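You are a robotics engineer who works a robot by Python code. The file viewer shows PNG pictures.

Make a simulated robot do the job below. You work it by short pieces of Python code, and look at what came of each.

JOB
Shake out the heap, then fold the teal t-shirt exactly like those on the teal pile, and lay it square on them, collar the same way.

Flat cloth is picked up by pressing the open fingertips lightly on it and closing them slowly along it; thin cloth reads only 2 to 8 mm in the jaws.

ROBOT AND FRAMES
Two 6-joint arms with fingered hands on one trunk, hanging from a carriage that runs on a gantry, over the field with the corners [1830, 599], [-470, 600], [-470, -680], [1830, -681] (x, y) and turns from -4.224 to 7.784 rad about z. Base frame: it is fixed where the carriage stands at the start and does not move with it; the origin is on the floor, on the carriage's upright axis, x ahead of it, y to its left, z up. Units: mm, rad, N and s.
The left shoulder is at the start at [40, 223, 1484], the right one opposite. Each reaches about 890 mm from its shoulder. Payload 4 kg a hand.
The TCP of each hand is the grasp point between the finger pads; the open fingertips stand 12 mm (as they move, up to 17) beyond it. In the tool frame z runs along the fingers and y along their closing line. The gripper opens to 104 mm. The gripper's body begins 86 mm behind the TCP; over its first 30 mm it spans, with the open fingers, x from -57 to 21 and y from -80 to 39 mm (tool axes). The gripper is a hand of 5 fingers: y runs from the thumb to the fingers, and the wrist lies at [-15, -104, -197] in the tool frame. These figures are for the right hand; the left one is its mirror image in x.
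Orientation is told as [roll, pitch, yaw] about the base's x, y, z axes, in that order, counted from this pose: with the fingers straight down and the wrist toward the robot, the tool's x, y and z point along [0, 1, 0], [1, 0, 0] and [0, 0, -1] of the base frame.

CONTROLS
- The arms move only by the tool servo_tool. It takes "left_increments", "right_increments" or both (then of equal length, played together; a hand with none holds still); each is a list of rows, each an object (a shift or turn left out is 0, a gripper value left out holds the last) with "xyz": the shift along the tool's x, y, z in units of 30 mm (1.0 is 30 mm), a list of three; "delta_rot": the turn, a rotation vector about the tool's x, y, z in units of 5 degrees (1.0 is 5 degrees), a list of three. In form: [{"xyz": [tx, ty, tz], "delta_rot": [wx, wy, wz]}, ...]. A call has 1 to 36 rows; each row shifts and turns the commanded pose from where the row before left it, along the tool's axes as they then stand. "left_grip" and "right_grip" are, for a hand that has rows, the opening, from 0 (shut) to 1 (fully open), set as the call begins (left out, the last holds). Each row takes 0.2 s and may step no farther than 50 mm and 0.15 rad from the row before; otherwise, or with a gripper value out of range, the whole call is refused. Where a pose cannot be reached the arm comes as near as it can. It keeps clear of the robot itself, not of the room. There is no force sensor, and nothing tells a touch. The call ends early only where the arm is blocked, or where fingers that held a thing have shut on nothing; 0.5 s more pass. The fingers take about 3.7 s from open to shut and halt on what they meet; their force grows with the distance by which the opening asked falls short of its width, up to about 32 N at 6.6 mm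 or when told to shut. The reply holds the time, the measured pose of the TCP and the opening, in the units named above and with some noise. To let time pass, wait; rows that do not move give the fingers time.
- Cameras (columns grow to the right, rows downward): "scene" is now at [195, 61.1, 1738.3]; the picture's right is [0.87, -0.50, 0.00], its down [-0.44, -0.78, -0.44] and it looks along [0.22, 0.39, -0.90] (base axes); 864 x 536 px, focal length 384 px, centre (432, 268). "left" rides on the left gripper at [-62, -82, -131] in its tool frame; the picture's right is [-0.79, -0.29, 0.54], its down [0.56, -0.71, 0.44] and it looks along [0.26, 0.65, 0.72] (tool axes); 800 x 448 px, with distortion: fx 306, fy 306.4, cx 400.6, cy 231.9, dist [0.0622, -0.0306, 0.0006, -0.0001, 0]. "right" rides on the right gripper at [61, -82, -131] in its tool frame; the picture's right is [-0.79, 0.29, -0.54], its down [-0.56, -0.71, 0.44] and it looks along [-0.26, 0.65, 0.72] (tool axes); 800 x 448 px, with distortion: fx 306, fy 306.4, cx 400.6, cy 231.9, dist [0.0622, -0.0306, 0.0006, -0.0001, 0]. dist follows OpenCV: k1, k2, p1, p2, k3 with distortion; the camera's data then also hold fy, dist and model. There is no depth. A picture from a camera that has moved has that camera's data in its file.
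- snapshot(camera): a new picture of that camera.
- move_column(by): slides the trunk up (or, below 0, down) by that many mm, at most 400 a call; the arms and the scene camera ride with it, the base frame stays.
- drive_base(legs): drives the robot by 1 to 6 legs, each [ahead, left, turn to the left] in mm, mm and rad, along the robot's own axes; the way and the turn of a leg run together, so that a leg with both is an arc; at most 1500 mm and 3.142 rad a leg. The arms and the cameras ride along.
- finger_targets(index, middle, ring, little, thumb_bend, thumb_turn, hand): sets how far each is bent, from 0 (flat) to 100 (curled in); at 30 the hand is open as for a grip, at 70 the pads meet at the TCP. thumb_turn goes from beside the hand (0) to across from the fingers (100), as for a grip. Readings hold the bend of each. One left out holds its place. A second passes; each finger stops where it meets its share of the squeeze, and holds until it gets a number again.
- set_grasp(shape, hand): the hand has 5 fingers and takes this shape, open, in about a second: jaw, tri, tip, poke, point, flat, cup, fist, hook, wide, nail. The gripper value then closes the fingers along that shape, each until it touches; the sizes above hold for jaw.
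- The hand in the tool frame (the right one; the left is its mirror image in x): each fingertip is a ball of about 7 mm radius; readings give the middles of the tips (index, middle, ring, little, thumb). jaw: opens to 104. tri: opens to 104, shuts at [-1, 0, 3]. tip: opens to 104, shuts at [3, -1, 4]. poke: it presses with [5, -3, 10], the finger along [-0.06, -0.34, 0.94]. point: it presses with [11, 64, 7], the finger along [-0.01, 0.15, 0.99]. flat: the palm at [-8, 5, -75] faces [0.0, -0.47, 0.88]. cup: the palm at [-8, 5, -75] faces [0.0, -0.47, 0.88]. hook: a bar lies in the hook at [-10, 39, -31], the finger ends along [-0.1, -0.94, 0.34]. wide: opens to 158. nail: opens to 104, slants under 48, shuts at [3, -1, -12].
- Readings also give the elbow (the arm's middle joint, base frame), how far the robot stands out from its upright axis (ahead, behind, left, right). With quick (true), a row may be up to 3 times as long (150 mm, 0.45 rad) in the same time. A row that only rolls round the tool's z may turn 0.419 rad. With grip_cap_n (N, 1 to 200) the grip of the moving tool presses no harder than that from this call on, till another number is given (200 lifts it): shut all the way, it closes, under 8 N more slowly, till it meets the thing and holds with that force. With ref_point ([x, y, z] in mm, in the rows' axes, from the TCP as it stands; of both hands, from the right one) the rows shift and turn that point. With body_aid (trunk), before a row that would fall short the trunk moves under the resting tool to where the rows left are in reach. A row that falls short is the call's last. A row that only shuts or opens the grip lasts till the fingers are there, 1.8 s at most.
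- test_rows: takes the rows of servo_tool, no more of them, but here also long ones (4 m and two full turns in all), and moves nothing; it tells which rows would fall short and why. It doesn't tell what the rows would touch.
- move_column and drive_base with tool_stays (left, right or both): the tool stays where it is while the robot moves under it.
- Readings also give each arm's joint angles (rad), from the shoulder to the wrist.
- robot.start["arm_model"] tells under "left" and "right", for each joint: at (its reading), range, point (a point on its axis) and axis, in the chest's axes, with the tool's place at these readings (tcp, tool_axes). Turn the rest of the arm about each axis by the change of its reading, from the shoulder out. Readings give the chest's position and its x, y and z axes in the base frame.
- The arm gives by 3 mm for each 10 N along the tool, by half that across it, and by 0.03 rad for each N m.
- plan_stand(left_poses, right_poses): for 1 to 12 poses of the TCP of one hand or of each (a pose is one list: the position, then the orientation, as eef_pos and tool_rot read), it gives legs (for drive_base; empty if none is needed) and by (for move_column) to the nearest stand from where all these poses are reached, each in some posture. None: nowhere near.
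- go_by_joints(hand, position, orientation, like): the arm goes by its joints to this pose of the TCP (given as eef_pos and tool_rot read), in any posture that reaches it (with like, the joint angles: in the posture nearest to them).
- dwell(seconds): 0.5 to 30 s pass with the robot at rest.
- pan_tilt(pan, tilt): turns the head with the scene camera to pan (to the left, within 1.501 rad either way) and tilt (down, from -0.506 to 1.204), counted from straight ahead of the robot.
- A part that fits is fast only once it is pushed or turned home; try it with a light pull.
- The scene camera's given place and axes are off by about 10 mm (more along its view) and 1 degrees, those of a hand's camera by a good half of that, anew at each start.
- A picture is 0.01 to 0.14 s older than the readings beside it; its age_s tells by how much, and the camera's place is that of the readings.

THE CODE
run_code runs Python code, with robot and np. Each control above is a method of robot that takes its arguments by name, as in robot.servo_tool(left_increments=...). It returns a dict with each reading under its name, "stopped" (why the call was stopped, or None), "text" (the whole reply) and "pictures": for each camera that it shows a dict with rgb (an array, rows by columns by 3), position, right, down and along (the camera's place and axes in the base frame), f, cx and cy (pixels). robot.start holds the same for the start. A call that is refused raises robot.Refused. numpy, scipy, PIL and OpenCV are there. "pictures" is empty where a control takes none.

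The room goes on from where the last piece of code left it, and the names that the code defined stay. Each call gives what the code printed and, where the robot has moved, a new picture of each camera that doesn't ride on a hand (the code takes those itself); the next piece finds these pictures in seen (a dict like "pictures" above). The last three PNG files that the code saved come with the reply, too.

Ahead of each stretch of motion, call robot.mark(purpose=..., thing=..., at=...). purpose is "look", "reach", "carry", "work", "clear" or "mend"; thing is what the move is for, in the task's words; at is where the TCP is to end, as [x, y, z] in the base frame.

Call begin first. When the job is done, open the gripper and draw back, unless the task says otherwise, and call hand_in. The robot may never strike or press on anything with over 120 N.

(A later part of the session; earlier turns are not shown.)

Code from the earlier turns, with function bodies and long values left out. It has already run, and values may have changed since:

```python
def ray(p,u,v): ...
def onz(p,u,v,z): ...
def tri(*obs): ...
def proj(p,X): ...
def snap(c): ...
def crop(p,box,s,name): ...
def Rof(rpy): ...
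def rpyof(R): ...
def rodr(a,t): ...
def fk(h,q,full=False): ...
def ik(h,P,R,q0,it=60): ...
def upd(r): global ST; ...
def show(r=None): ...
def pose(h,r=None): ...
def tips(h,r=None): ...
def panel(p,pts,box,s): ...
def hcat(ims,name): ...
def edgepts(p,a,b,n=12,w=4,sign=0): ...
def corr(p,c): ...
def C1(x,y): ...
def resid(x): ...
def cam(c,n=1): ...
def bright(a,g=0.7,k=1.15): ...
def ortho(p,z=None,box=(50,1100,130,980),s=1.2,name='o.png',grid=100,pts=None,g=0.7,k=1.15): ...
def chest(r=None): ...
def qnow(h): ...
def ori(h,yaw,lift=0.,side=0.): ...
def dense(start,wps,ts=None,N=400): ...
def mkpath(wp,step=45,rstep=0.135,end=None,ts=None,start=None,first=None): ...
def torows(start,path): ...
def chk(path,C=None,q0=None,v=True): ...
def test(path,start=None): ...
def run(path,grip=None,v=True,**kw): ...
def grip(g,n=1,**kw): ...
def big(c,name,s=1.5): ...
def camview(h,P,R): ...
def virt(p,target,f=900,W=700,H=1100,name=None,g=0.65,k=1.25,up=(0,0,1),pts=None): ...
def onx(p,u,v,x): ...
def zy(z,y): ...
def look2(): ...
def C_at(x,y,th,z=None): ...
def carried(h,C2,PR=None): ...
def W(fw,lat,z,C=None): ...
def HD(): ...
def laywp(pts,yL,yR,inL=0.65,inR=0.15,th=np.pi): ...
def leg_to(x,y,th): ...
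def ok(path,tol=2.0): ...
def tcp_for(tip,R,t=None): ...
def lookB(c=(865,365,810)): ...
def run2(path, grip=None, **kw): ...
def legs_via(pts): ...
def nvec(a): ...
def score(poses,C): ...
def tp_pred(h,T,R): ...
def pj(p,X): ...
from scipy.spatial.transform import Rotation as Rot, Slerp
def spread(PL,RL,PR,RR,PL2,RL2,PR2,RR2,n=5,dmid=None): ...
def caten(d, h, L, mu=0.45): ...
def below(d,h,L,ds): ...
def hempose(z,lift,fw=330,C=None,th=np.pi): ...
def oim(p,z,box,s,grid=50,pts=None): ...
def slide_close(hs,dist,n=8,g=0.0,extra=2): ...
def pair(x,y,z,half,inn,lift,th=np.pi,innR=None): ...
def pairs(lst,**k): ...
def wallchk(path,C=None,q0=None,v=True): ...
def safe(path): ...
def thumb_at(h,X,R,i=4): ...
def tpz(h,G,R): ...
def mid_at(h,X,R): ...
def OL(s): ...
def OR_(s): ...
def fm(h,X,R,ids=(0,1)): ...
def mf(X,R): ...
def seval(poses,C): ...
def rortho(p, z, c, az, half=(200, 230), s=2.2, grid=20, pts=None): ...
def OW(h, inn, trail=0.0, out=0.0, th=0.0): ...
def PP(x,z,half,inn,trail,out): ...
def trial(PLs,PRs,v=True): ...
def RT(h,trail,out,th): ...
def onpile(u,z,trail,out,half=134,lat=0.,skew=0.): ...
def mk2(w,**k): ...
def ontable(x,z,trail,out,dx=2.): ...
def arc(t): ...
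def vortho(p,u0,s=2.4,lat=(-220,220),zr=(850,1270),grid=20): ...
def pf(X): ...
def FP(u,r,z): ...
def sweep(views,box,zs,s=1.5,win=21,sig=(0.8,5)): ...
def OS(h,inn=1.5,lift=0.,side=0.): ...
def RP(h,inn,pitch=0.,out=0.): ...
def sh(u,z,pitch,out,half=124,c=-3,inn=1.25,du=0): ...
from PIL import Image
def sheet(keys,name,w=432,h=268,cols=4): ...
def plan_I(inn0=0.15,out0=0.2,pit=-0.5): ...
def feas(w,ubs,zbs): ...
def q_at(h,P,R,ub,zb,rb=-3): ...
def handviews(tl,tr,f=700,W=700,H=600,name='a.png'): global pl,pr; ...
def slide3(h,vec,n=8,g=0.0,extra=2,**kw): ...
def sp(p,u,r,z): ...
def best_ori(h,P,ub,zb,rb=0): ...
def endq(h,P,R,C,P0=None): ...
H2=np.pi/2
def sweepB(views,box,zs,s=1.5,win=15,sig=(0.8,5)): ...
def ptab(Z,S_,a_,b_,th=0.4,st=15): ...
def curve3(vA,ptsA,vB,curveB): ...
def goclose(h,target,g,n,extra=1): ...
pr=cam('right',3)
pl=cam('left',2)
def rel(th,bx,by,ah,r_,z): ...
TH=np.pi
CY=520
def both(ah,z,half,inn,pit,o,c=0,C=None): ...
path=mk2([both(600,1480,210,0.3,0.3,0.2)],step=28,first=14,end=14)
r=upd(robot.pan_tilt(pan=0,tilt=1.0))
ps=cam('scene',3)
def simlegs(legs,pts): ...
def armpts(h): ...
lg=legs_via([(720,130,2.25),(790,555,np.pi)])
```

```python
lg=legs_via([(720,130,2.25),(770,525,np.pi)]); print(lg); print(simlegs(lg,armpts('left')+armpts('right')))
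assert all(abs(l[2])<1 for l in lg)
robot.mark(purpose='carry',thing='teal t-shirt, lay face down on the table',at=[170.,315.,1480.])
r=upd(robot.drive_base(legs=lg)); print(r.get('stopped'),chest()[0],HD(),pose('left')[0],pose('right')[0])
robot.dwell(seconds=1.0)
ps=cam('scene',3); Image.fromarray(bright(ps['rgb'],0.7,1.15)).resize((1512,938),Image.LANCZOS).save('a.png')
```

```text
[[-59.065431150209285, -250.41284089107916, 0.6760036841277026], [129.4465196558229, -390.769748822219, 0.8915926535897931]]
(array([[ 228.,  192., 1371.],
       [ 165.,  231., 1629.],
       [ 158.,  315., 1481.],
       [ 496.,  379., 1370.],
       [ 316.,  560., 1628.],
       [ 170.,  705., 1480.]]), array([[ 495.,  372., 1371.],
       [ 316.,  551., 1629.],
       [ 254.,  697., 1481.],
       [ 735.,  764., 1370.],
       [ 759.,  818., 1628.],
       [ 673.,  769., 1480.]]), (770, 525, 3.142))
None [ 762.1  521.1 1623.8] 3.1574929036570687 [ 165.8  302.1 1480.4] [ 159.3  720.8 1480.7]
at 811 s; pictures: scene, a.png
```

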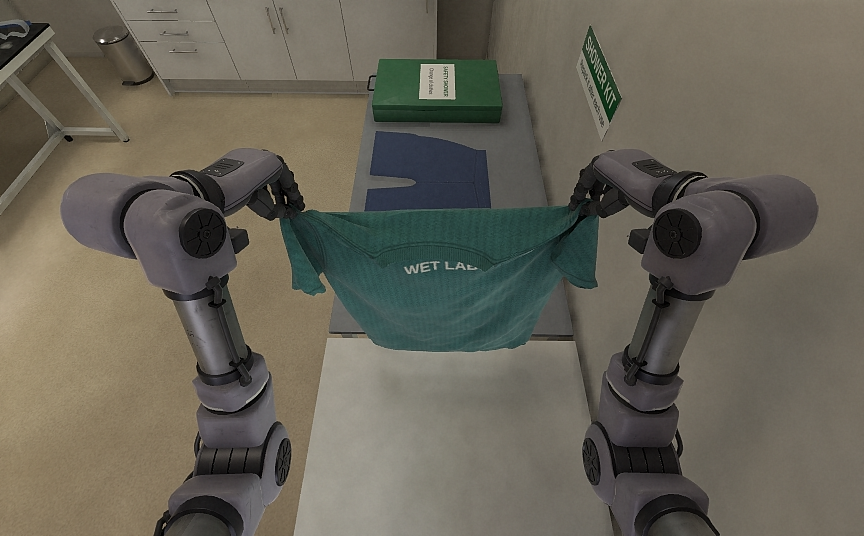

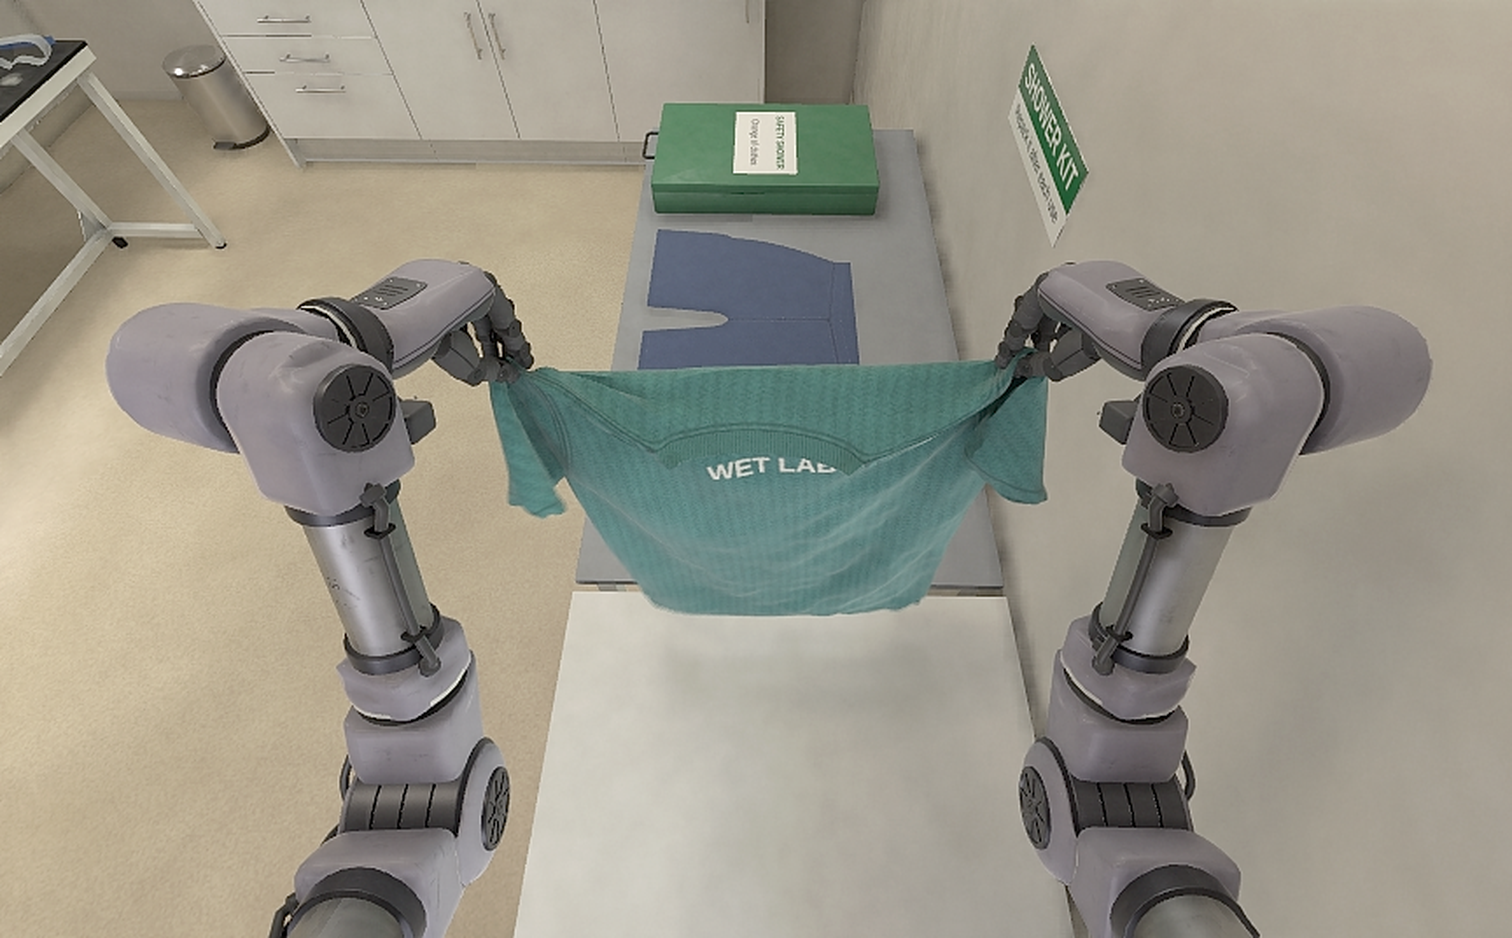

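```python
def bothW(x,z,half,inn,pit,o,cy=520,th=np.pi):
    return (np.array([x,cy-half,z]),OW('left',inn,pit,o,th)),(np.array([x,cy+half,z]),OW('right',inn,pit,o,th))
path=mk2([bothW(215,1432,210,0.3,0.3,0.2,515),bothW(355,1275,210,0.3,0.3,0.22,518)],step=30,first=14,end=20); safe(path)
robot.mark(purpose='carry',thing='teal t-shirt, lay face down on the table',at=[865.,310.,815.])
run(path)
lg=legs_via([(chest()[0][0]+135,520,np.pi)]); assert abs(lg[0][2])<0.05; r=upd(robot.drive_base(legs=lg)); print(r.get('stopped'),chest()[0],HD())
r=upd(robot.move_column(by=-135)); print(r.get('stopped'),chest()[0])
lg=legs_via([(chest()[0][0]+170,520,np.pi)]); assert abs(lg[0][2])<0.05; r=upd(robot.drive_base(legs=lg)); print(r.get('stopped'),chest()[0],HD(),pose('left')[0],pose('right')[0])
ps=cam('scene',3); Image.fromarray(bright(ps['rgb'],0.7,1.15)).resize((1512,938),Image.LANCZOS).save('a.png')
```

```text
left 11 rows; worst 0.0 jump 0.1 margin 0.07 bad [] q [-0.26  0.12  2.44  0.43 -1.21 -0.16]
right 11 rows; worst 0.0 jump 0.1 margin 0.05 bad [] q [-0.3   0.13  2.46  0.41 -1.18 -0.12]
left elbow y max 275 wrist y max 222 tcp y max 308 q1 min 0.05
right elbow y max 790 wrist y max 815 tcp y max 728 q1 min 0.05
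left at [ 355.2  308.5 1275.3] err [0.2 0.5 0.3] 0.004 gap 0.0 t 816.0
right at [ 354.9  728.6 1274.7] err [-0.1  0.6 -0.3] 0.004 gap 0.0 t 816.0
None [ 897.6  519.1 1623.8] 3.1379926691416724
None [ 898.1  519.1 1488.6]
None [1068.1  520.1 1488.6] 3.1411926536111268 [ 658.1  314.4 1140.3] [ 664.5  733.9 1139.9]
at 822 s; pictures: scene, a.png
```

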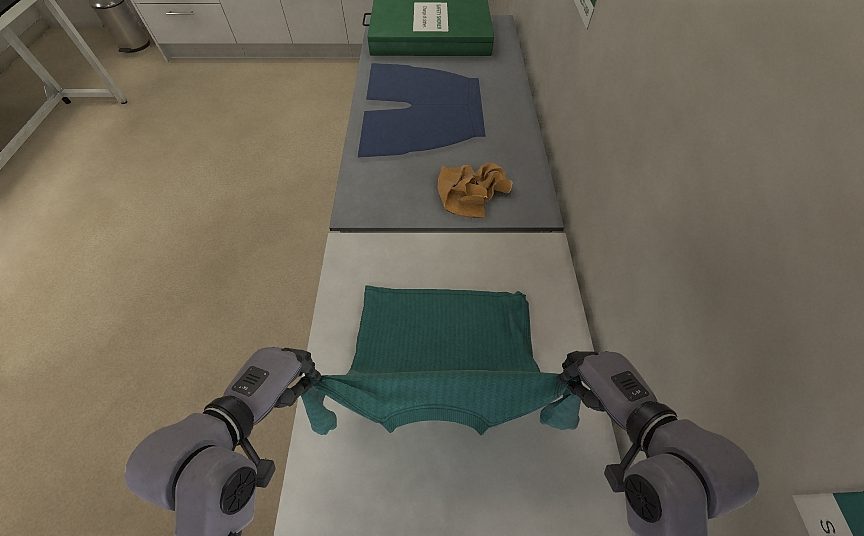

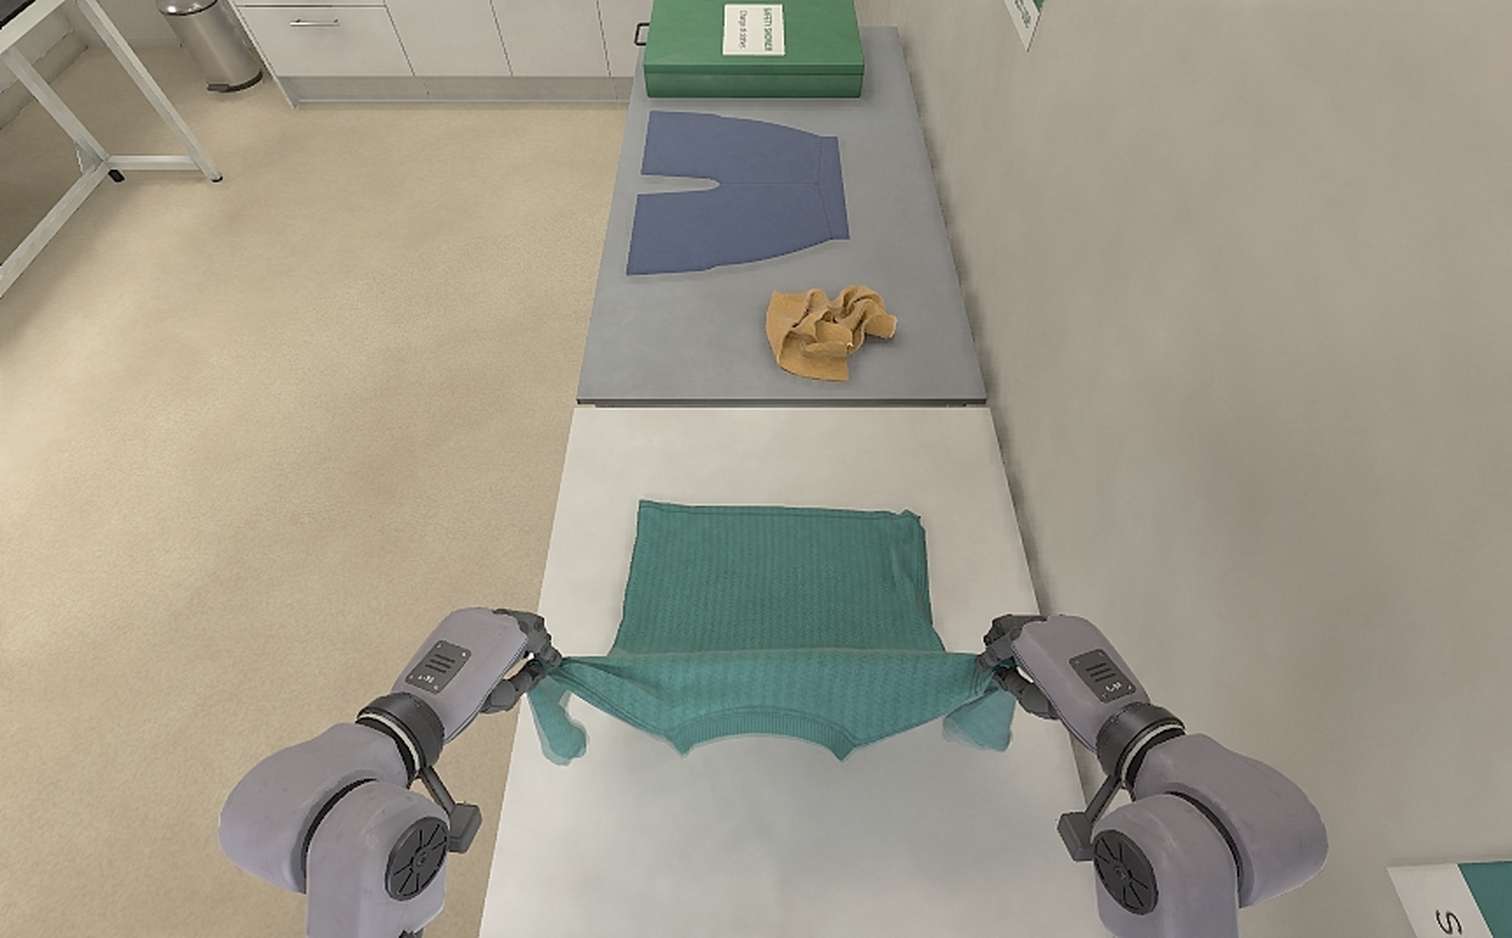

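```python
print([onz(ps,u_,v_,803).round() for u_,v_ in [(366,286),(445,289),(526,294)]])
path=mk2([bothW(735,965,212,0.35,0.3,0.25,522)],step=28,first=14,end=18); safe(path); run(path)
lg=legs_via([(chest()[0][0]+160,520,np.pi)]); assert abs(lg[0][2])<0.05
lg=legs_via([(chest()[0][0]+115,520,np.pi)]); r=upd(robot.drive_base(legs=lg)); print(r.get('stopped'),chest()[0],HD(),pose('left')[0],pose('right')[0])
r=upd(robot.pan_tilt(pan=0,tilt=1.2))
ps=cam('scene',3); pl=cam('left',2);pr=cam('right',2)
Image.fromarray(bright(ps['rgb'],0.7,1.15)).resize((1512,938),Image.LANCZOS).save('a.png')
hcat([Image.fromarray(bright(pl['rgb'],0.7,1.15)),Image.fromarray(bright(pr['rgb'],0.7,1.15))],'b.png')
```

```text
[array([290., 324., 803.]), array([301., 554., 803.]), array([318., 786., 803.])]
left 8 rows; worst 0.0 jump 0.09 margin 0.08 bad [] q [-0.57  0.15  2.11  0.73 -0.64 -0.58]
right 8 rows; worst 0.0 jump 0.09 margin 0.07 bad [] q [-0.57  0.17  2.1   0.74 -0.63 -0.58]
left elbow y max 257 wrist y max 224 tcp y max 314 q1 min 0.12
right elbow y max 802 wrist y max 831 tcp y max 734 q1 min 0.13
left at [734.3 310.8 965.6] err [-0.7  0.8  0.6] 0.008 gap 0.0 t 827.0
right at [736.  734.4 965. ] err [1.  0.4 0. ] 0.003 gap 0.0 t 827.0
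None [1181.8  520.  1488.6] 3.1397926555337894 [847.5 310.9 965.5] [849.5 734.6 964.9]
at 831 s; pictures: scene, a.png, b.png
```

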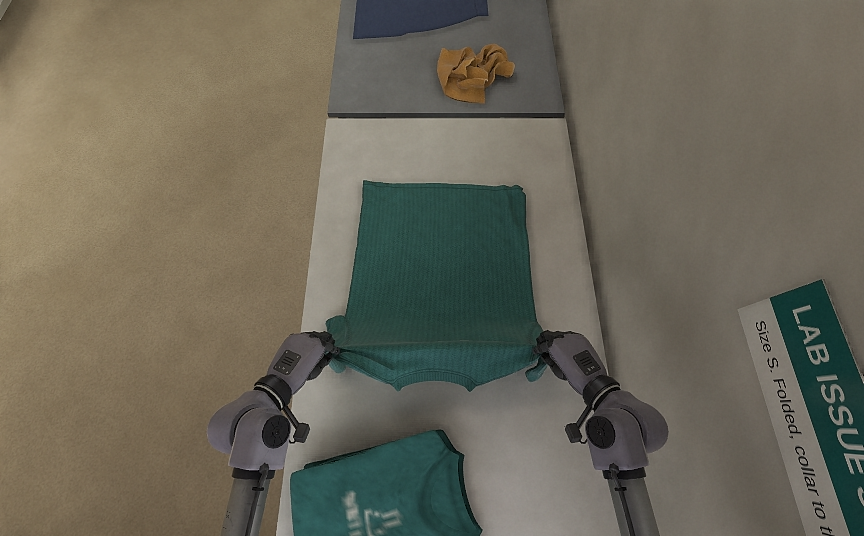

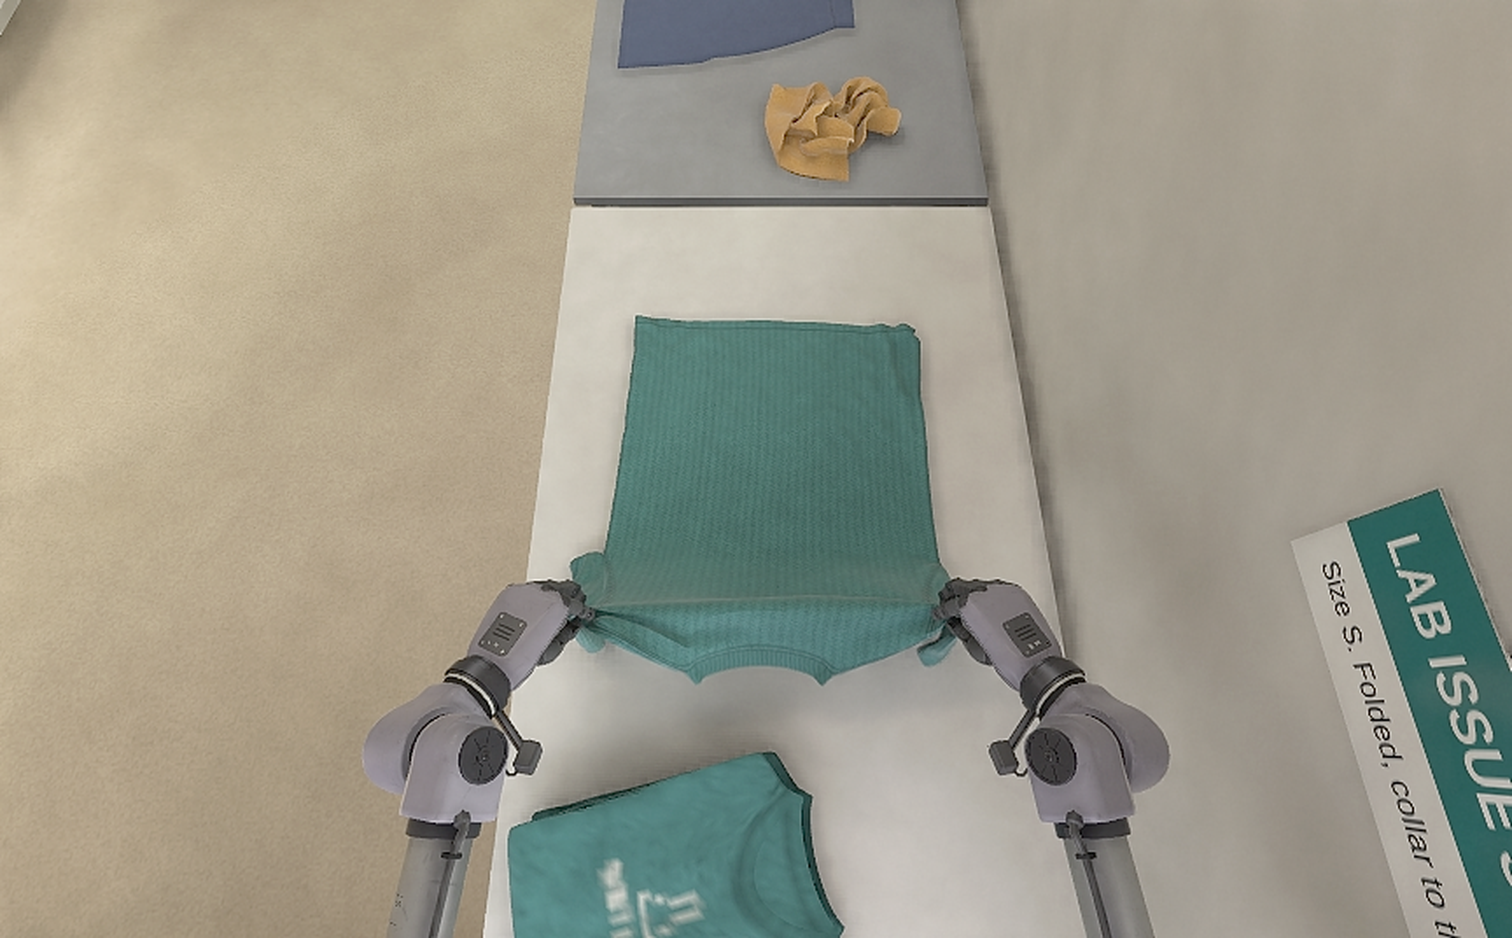

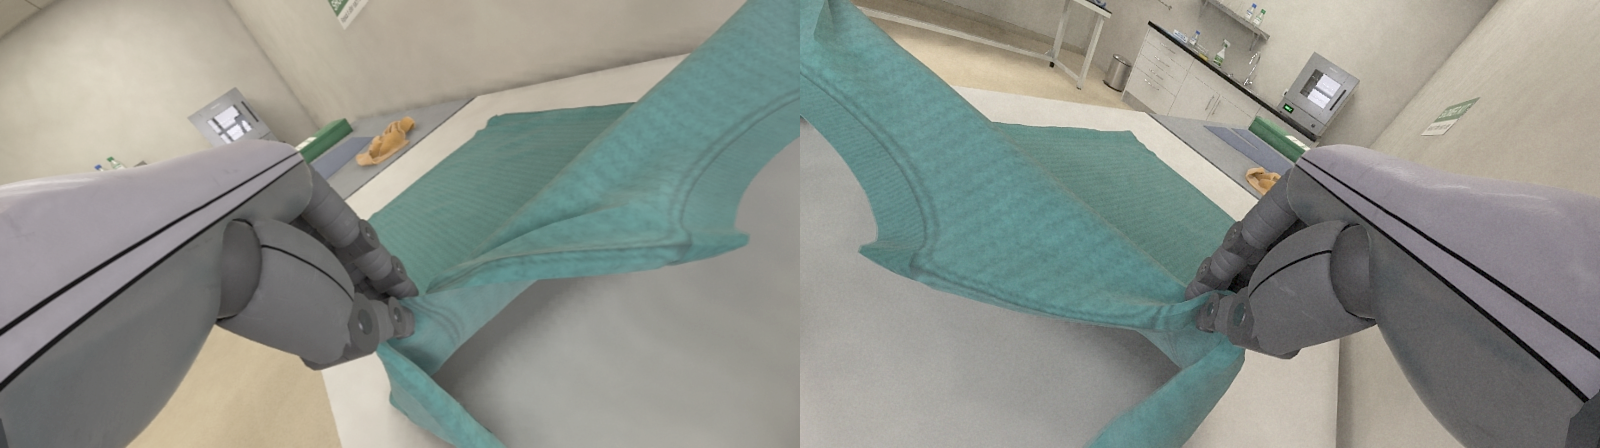

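```python
OL_=OW('left',0.35,0.3,0.25,np.pi); OR_2=OW('right',0.35,0.3,0.25,np.pi)
path=mkpath({'left':[((882,314,890),OL_),((897,316,826),OL_)],'right':[((900,738,890),OR_2),((920,739,826),OR_2)]},step=22,first=12,end=8); safe(path); run(path)
ps=cam('scene',4); rortho(ps,805,np.array([640,535]),np.pi,half=(340,400),s=1.4).save('a.png')
pl=cam('left',2);pr=cam('right',2)
hcat([Image.fromarray(bright(pl['rgb'],0.7,1.15)),Image.fromarray(bright(pr['rgb'],0.7,1.15))],'b.png')
```

```text
left 9 rows; worst 0.0 jump 0.1 margin 0.43 bad [] q [-0.52  0.16  1.66  1.33 -0.43 -1.26]
right 9 rows; worst 0.1 jump 0.12 margin 0.43 bad [] q [-0.57  0.21  1.67  1.46 -0.41 -1.35]
left elbow y max 248 wrist y max 219 tcp y max 316 q1 min 0.14
right elbow y max 816 wrist y max 836 tcp y max 739 q1 min 0.18
left at [896.5 316.2 826.1] err [-0.5  0.2  0.1] 0.003 gap 0.0 t 834.1
right at [920.2 738.5 826.2] err [ 0.2 -0.5  0.2] 0.003 gap 0.0 t 834.1
at 834 s; pictures: scene, a.png, b.png
```

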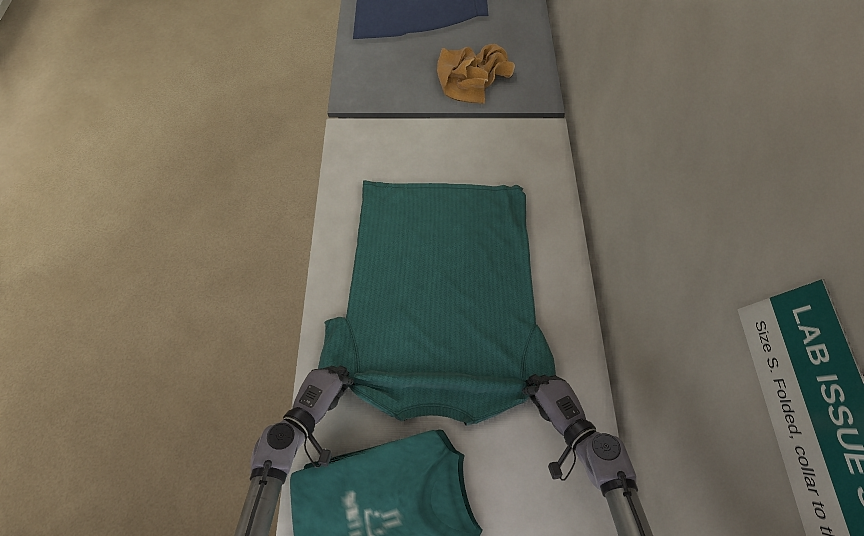

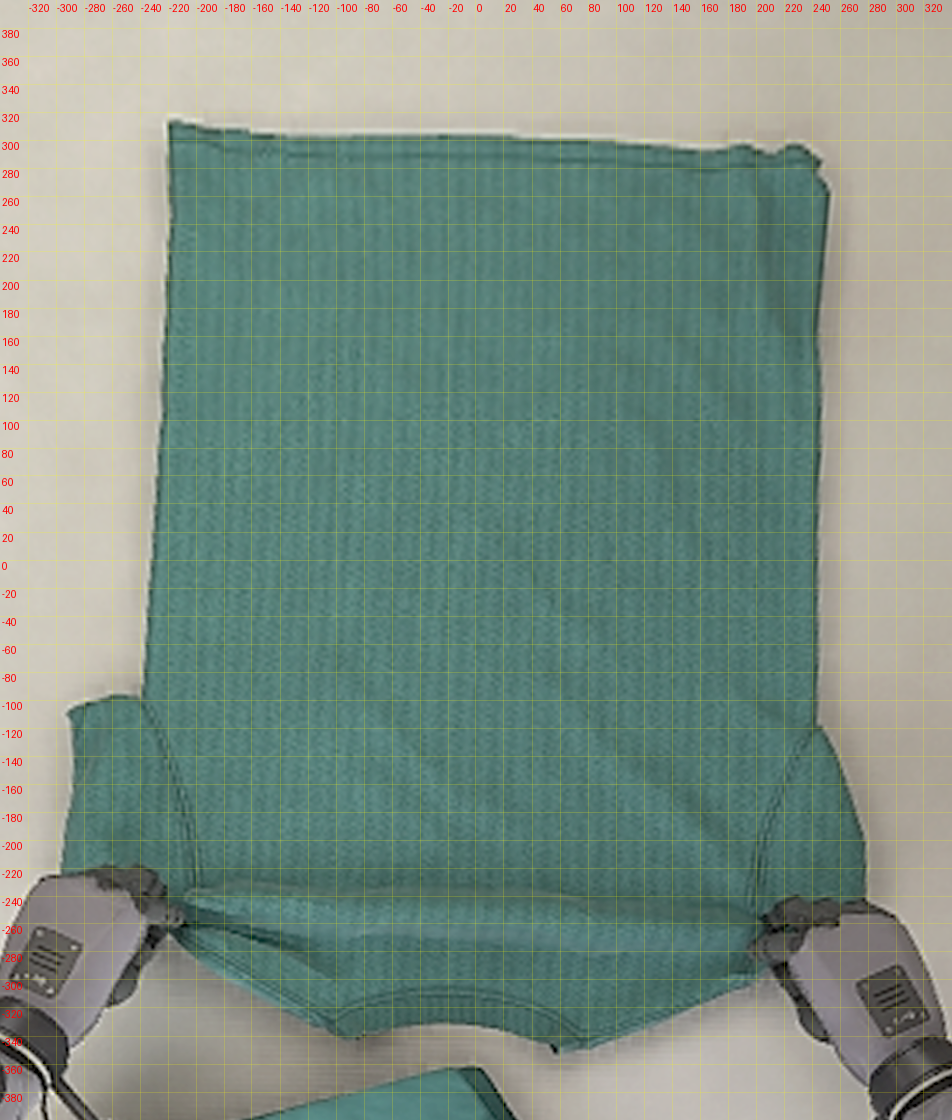

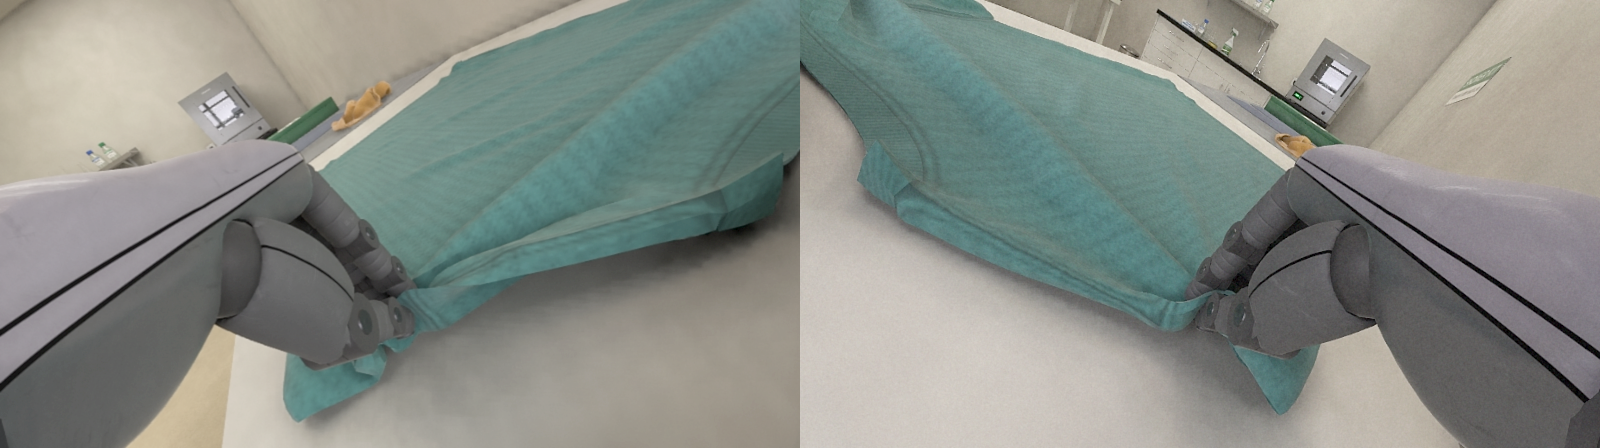

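```python
PLn,PRn=pose('left')[0],pose('right')[0]
vL=OL_[:,1]*[1,1,0]; vL/=np.linalg.norm(vL); vRr=OR_2[:,1]*[1,1,0]; vRr/=np.linalg.norm(vRr)
path=mkpath({'left':[(PLn-vL*14+[0,0,9],OL_),(PLn-vL*30+[0,-5,35],OL_),((930,330,960),OW('left',0.5,0.15,0.2,np.pi))],'right':[(PRn-vRr*14+[0,0,9],OR_2),(PRn-vRr*30+[0,0,35],OR_2),((940,690,960),OW('right',0.5,0.15,0.2,np.pi))]},step=30,first=6,end=15)
safe(path); robot.mark(purpose='clear',thing='teal t-shirt',at=[930.,330.,960.])
run2(path,grip={'left':0.45,'right':0.45})
robot.dwell(seconds=0.5)
ps=cam('scene',4); psFlat=ps; rortho(ps,805,np.array([640,535]),np.pi,half=(340,400),s=1.4).save('a.png')
pl=cam('left',2);pr=cam('right',2)
hcat([Image.fromarray(bright(pl['rgb'],0.7,1.15)),Image.fromarray(bright(pr['rgb'],0.7,1.15))],'b.png')
```

```text
left 8 rows; worst 0.1 jump 0.21 margin 0.28 bad [] q [-0.73  0.09  2.23  0.67 -0.8  -0.69]
right 8 rows; worst 0.2 jump 0.25 margin 0.27 bad [] q [-0.74 -0.01  2.25  0.64 -0.84 -0.76]
left elbow y max 265 wrist y max 229 tcp y max 330 q1 min 0.09
right elbow y max 832 wrist y max 846 tcp y max 748 q1 min -0.01
left at [931.4 329.9 959.8] err [ 1.4 -0.1 -0.2] 0.003 gap 47.1 t 836.4
right at [939.6 690.2 960.2] err [-0.4  0.2  0.2] 0.006 gap 47.7 t 836.4
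at 837 s; pictures: scene, a.png, b.png
```

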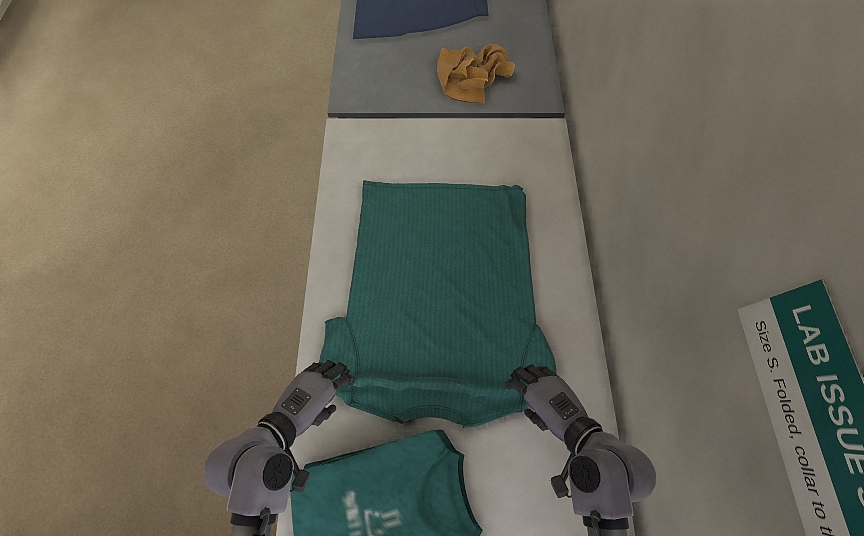

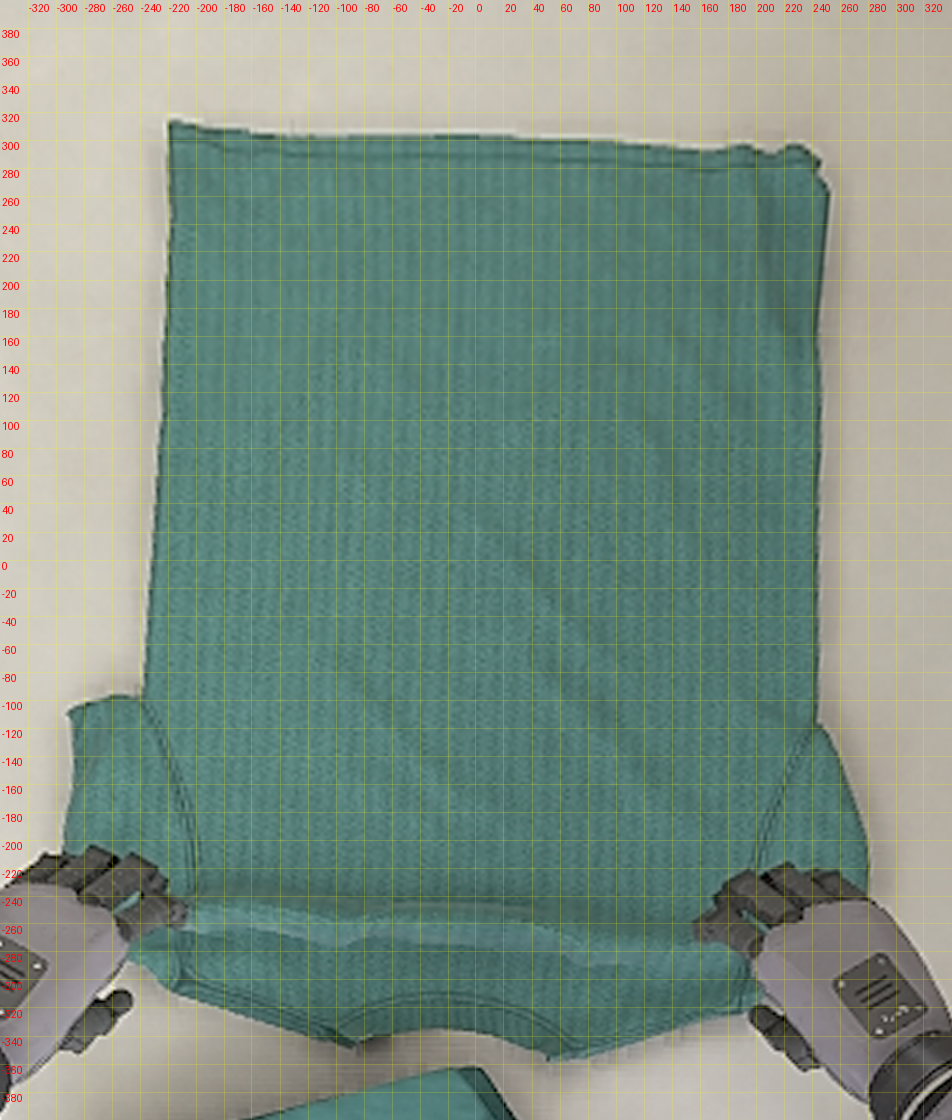

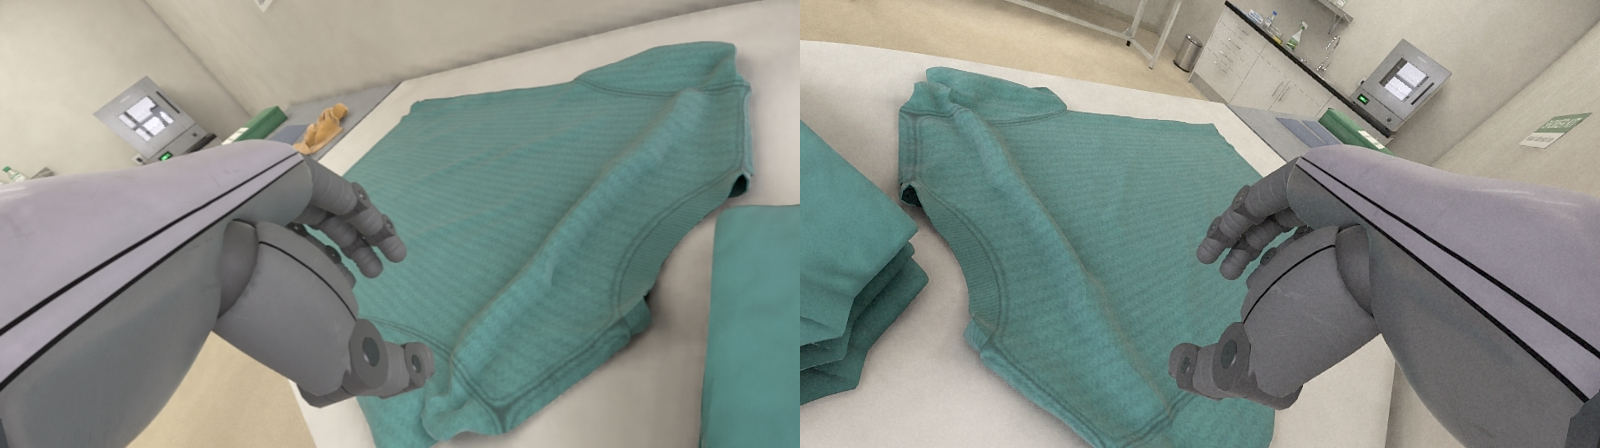

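```python
lg=legs_via([(585,-70,np.pi/2)]); print(lg); print(simlegs(lg,armpts('left')+armpts('right')+[chest()[0]]))
assert abs(lg[0][2])<1.7
robot.mark(purpose='reach',thing='teal t-shirt, near side',at=[350.,290.,860.])
r=upd(robot.drive_base(legs=lg)); print(r.get('stopped'),chest()[0],HD(),pose('left')[0],pose('right')[0])
r=upd(robot.pan_tilt(pan=0,tilt=1.15))
ps=cam('scene',4); psN=ps
def ortB(p,z=805,c=(650,535),half=(400,340),s=1.5): return rortho(p,z,np.array(c),np.pi/2,half=half,s=s)
ortB(ps).save('a.png')
```

```text
[[4.767824994923495, 932.1878041779541, -1.568896329081225]]
(array([[ 330., -279., 1213.],
       [ 293.,  -17., 1126.],
       [ 394.,  130.,  960.],
       [ 803., -241., 1215.],
       [ 855.,   62., 1127.],
       [ 755.,  173.,  960.],
       [ 585.,  -70., 1489.]]), array([[1339.,  241., 1213.],
       [1032.,  215., 1126.],
       [ 925.,  319.,  960.],
       [1383.,  714., 1215.],
       [1122.,  776., 1127.],
       [ 977.,  679.,  960.],
       [1182.,  501., 1489.]]), (585, -70, 1.571))
None [ 594.   -97.7 1488.6] 1.6313313712340076 [388.6 141.6 959.4] [749.1 154.5 959.7]
at 843 s; pictures: scene, a.png
```

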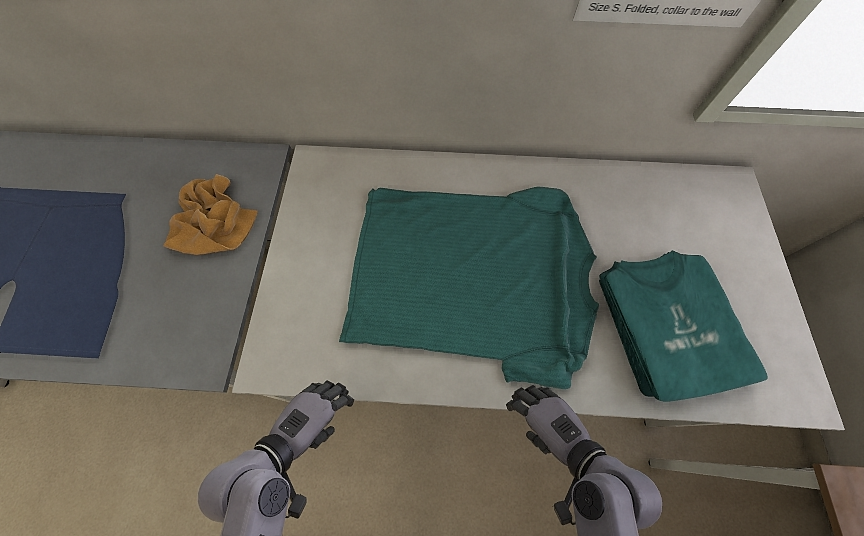

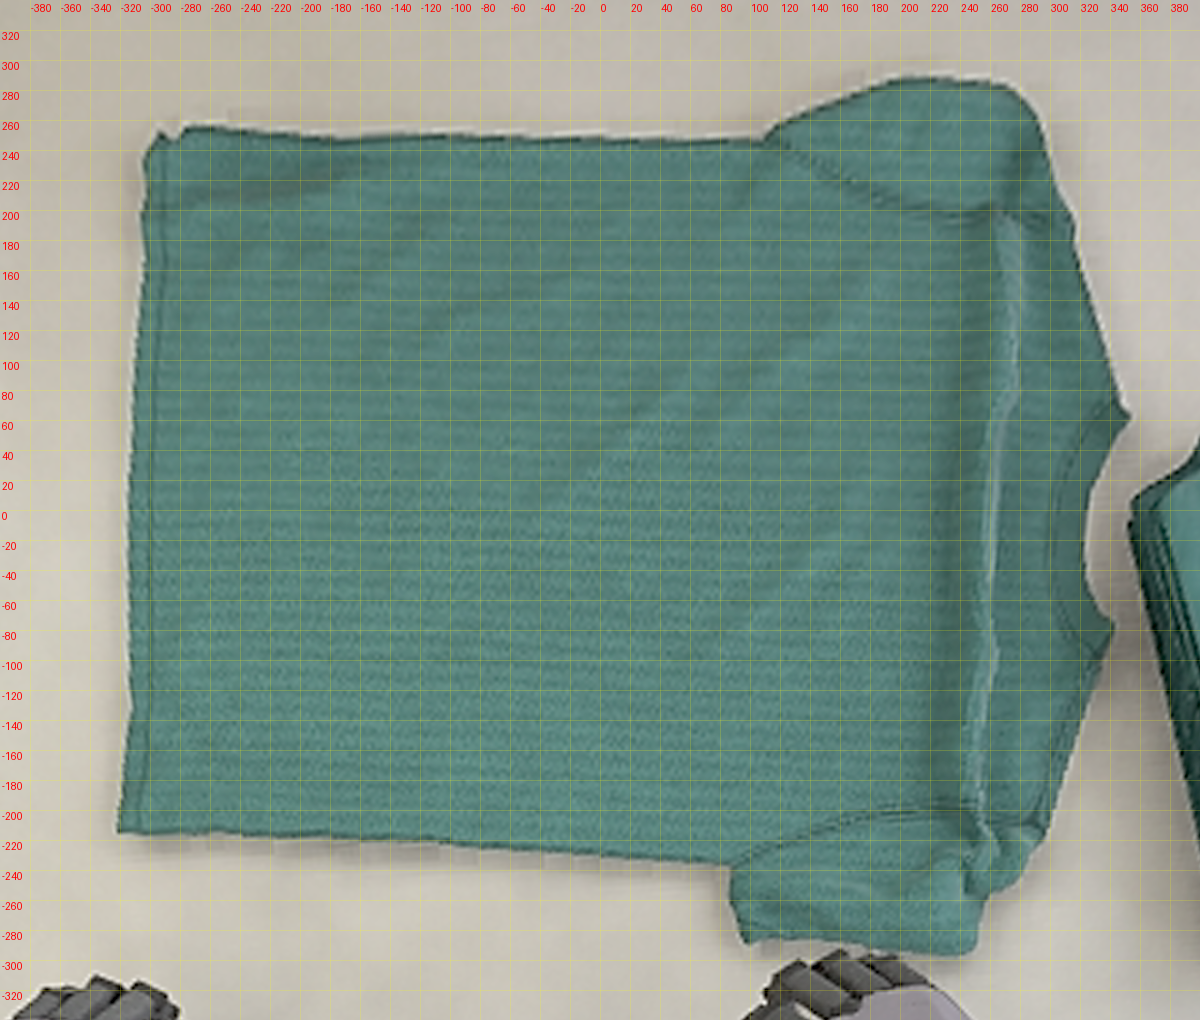

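```python
RLn=OW('left',0.05,0.06,0.03,H2); RRn=OW('right',0.05,0.06,0.03,H2)
path=mkpath({'left':[((365,270,910),OW('left',0.2,0.1,0.1,H2)),((352,331,845),RLn)],'right':[((805,225,910),OW('right',0.2,0.1,0.1,H2)),((835,254,850),RRn)]},step=35,first=15,end=12); safe(path)
run(path,grip={'left':0.38,'right':0.42})
print(tips('left').round(),tips('right').round())
pl=cam('left',3);pr=cam('right',3)
hcat([rortho(pl,806,np.array([360,335]),np.pi/2,half=(80,80),s=4.5),rortho(pr,812,np.array([835,265]),np.pi/2,half=(80,80),s=4.5)],'a.png')
hcat([virt(pl,(350,330,810),700,700,600)['im'],virt(pr,(835,255,815),700,700,600)['im']],'b.png')
```

```text
left 9 rows; worst 0.0 jump 0.14 margin 0.31 bad [] q [-0.1  -0.09  1.43  0.05 -0.64 -0.17]
right 9 rows; worst 0.0 jump 0.12 margin 0.29 bad [] q [-0.4  -0.01  1.68  0.02 -0.57 -0.  ]
left elbow y max -72 wrist y max 216 tcp y max 331 q1 min -0.09
right elbow y max -151 wrist y max 139 tcp y max 254 q1 min -0.02
left at [352.4 329.7 845.2] err [ 0.4 -1.3  0.2] 0.002 gap 40.3 t 845.8
right at [835.1 254.  850.1] err [0.1 0.  0.1] 0.004 gap 44.0 t 845.8
[[362. 355. 842.]
 [343. 358. 843.]
 [326. 358. 846.]
 [304. 358. 857.]
 [350. 302. 841.]] [[825. 282. 848.]
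 [843. 283. 848.]
 [862. 285. 851.]
 [883. 285. 862.]
 [836. 225. 845.]]
at 846 s; pictures: scene, a.png, b.png
```

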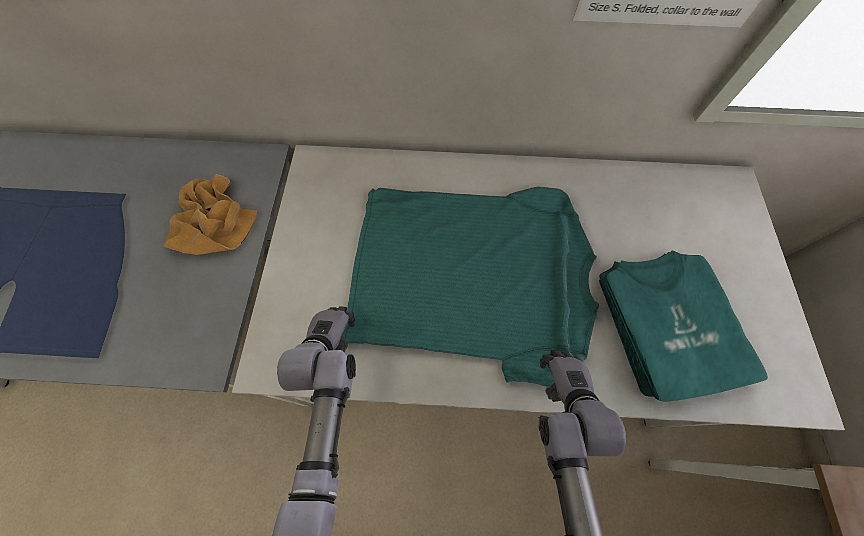

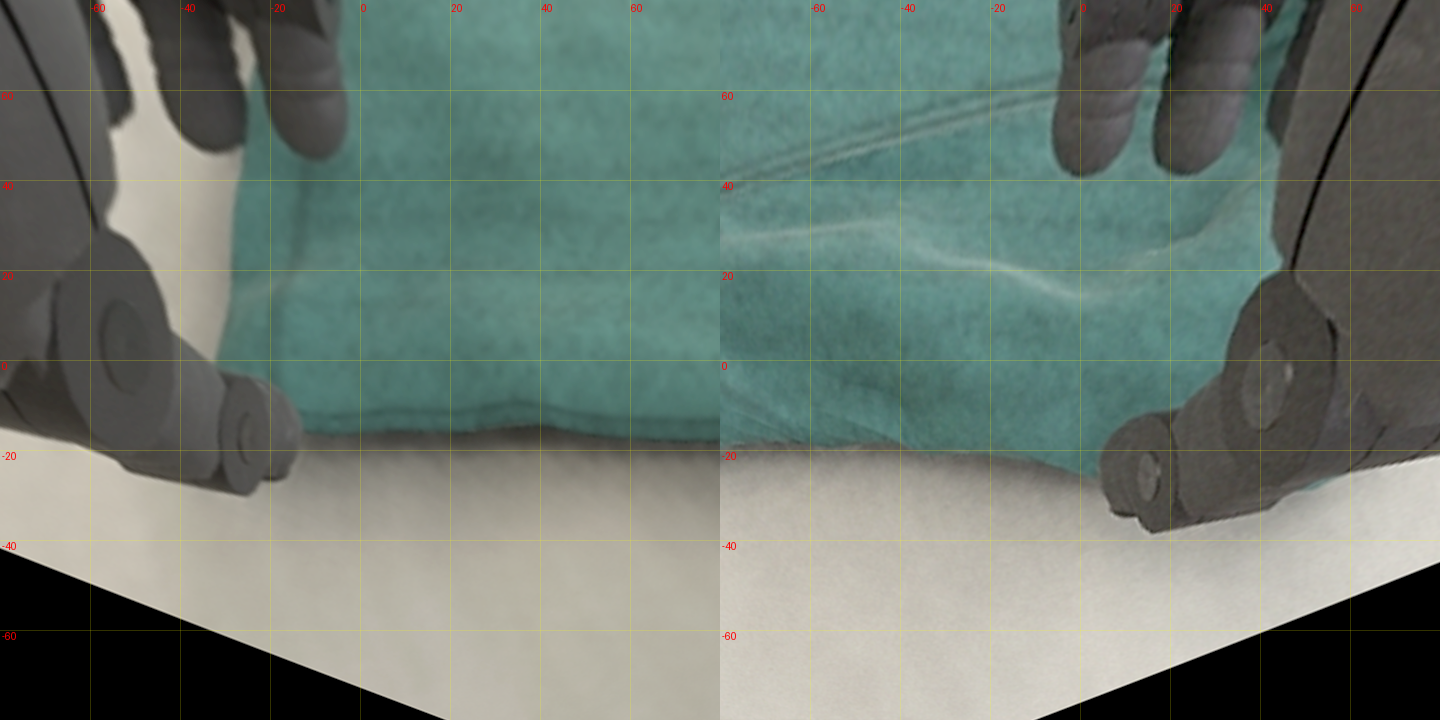

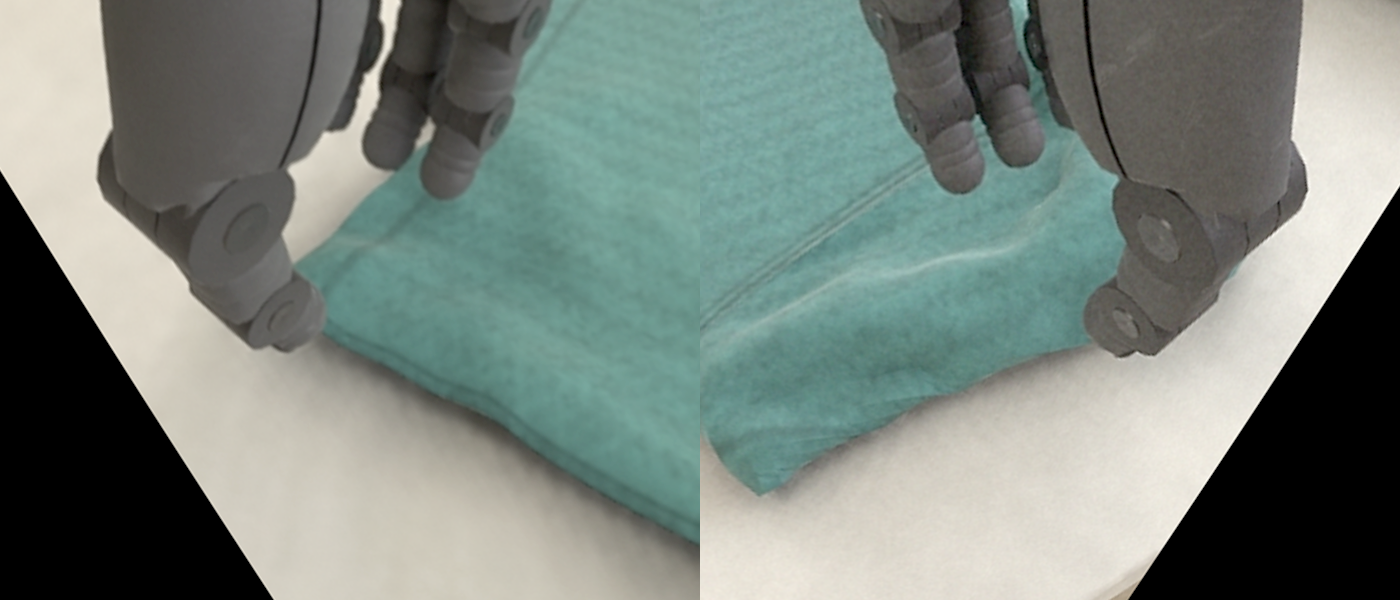

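```python
path=mkpath({'left':[((353,332,811),RLn)],'right':[((835,254,812),RRn)]},step=14,end=5); safe(path); run(path)
print(tips('left').round(1),tips('right').round(1))
```

```text
left 4 rows; worst 0.2 jump 0.05 margin 0.32 bad [] q [-0.05 -0.08  1.27  0.07 -0.52 -0.18]
right 4 rows; worst 0.1 jump 0.05 margin 0.39 bad [] q [-0.35 -0.01  1.51  0.02 -0.45 -0.01]
left elbow y max -57 wrist y max 217 tcp y max 332 q1 min -0.09
right elbow y max -135 wrist y max 139 tcp y max 254 q1 min -0.01
left at [352.4 333.6 813.3] err [-0.6  1.6  2.3] 0.003 gap 41.2 t 847.0
right at [835.1 254.4 813.4] err [0.1 0.4 1.4] 0.003 gap 44.0 t 847.0
[[361.5 358.9 810.5]
 [343.3 361.9 811. ]
 [325.8 362.1 814.4]
 [304.4 361.9 825.1]
 [350.6 305.2 808.7]] [[825.2 282.7 811.2]
 [843.1 282.6 811.4]
 [861.9 284.  815.1]
 [883.1 285.5 825.4]
 [836.2 224.5 808.6]]
at 847 s; pictures: scene
```

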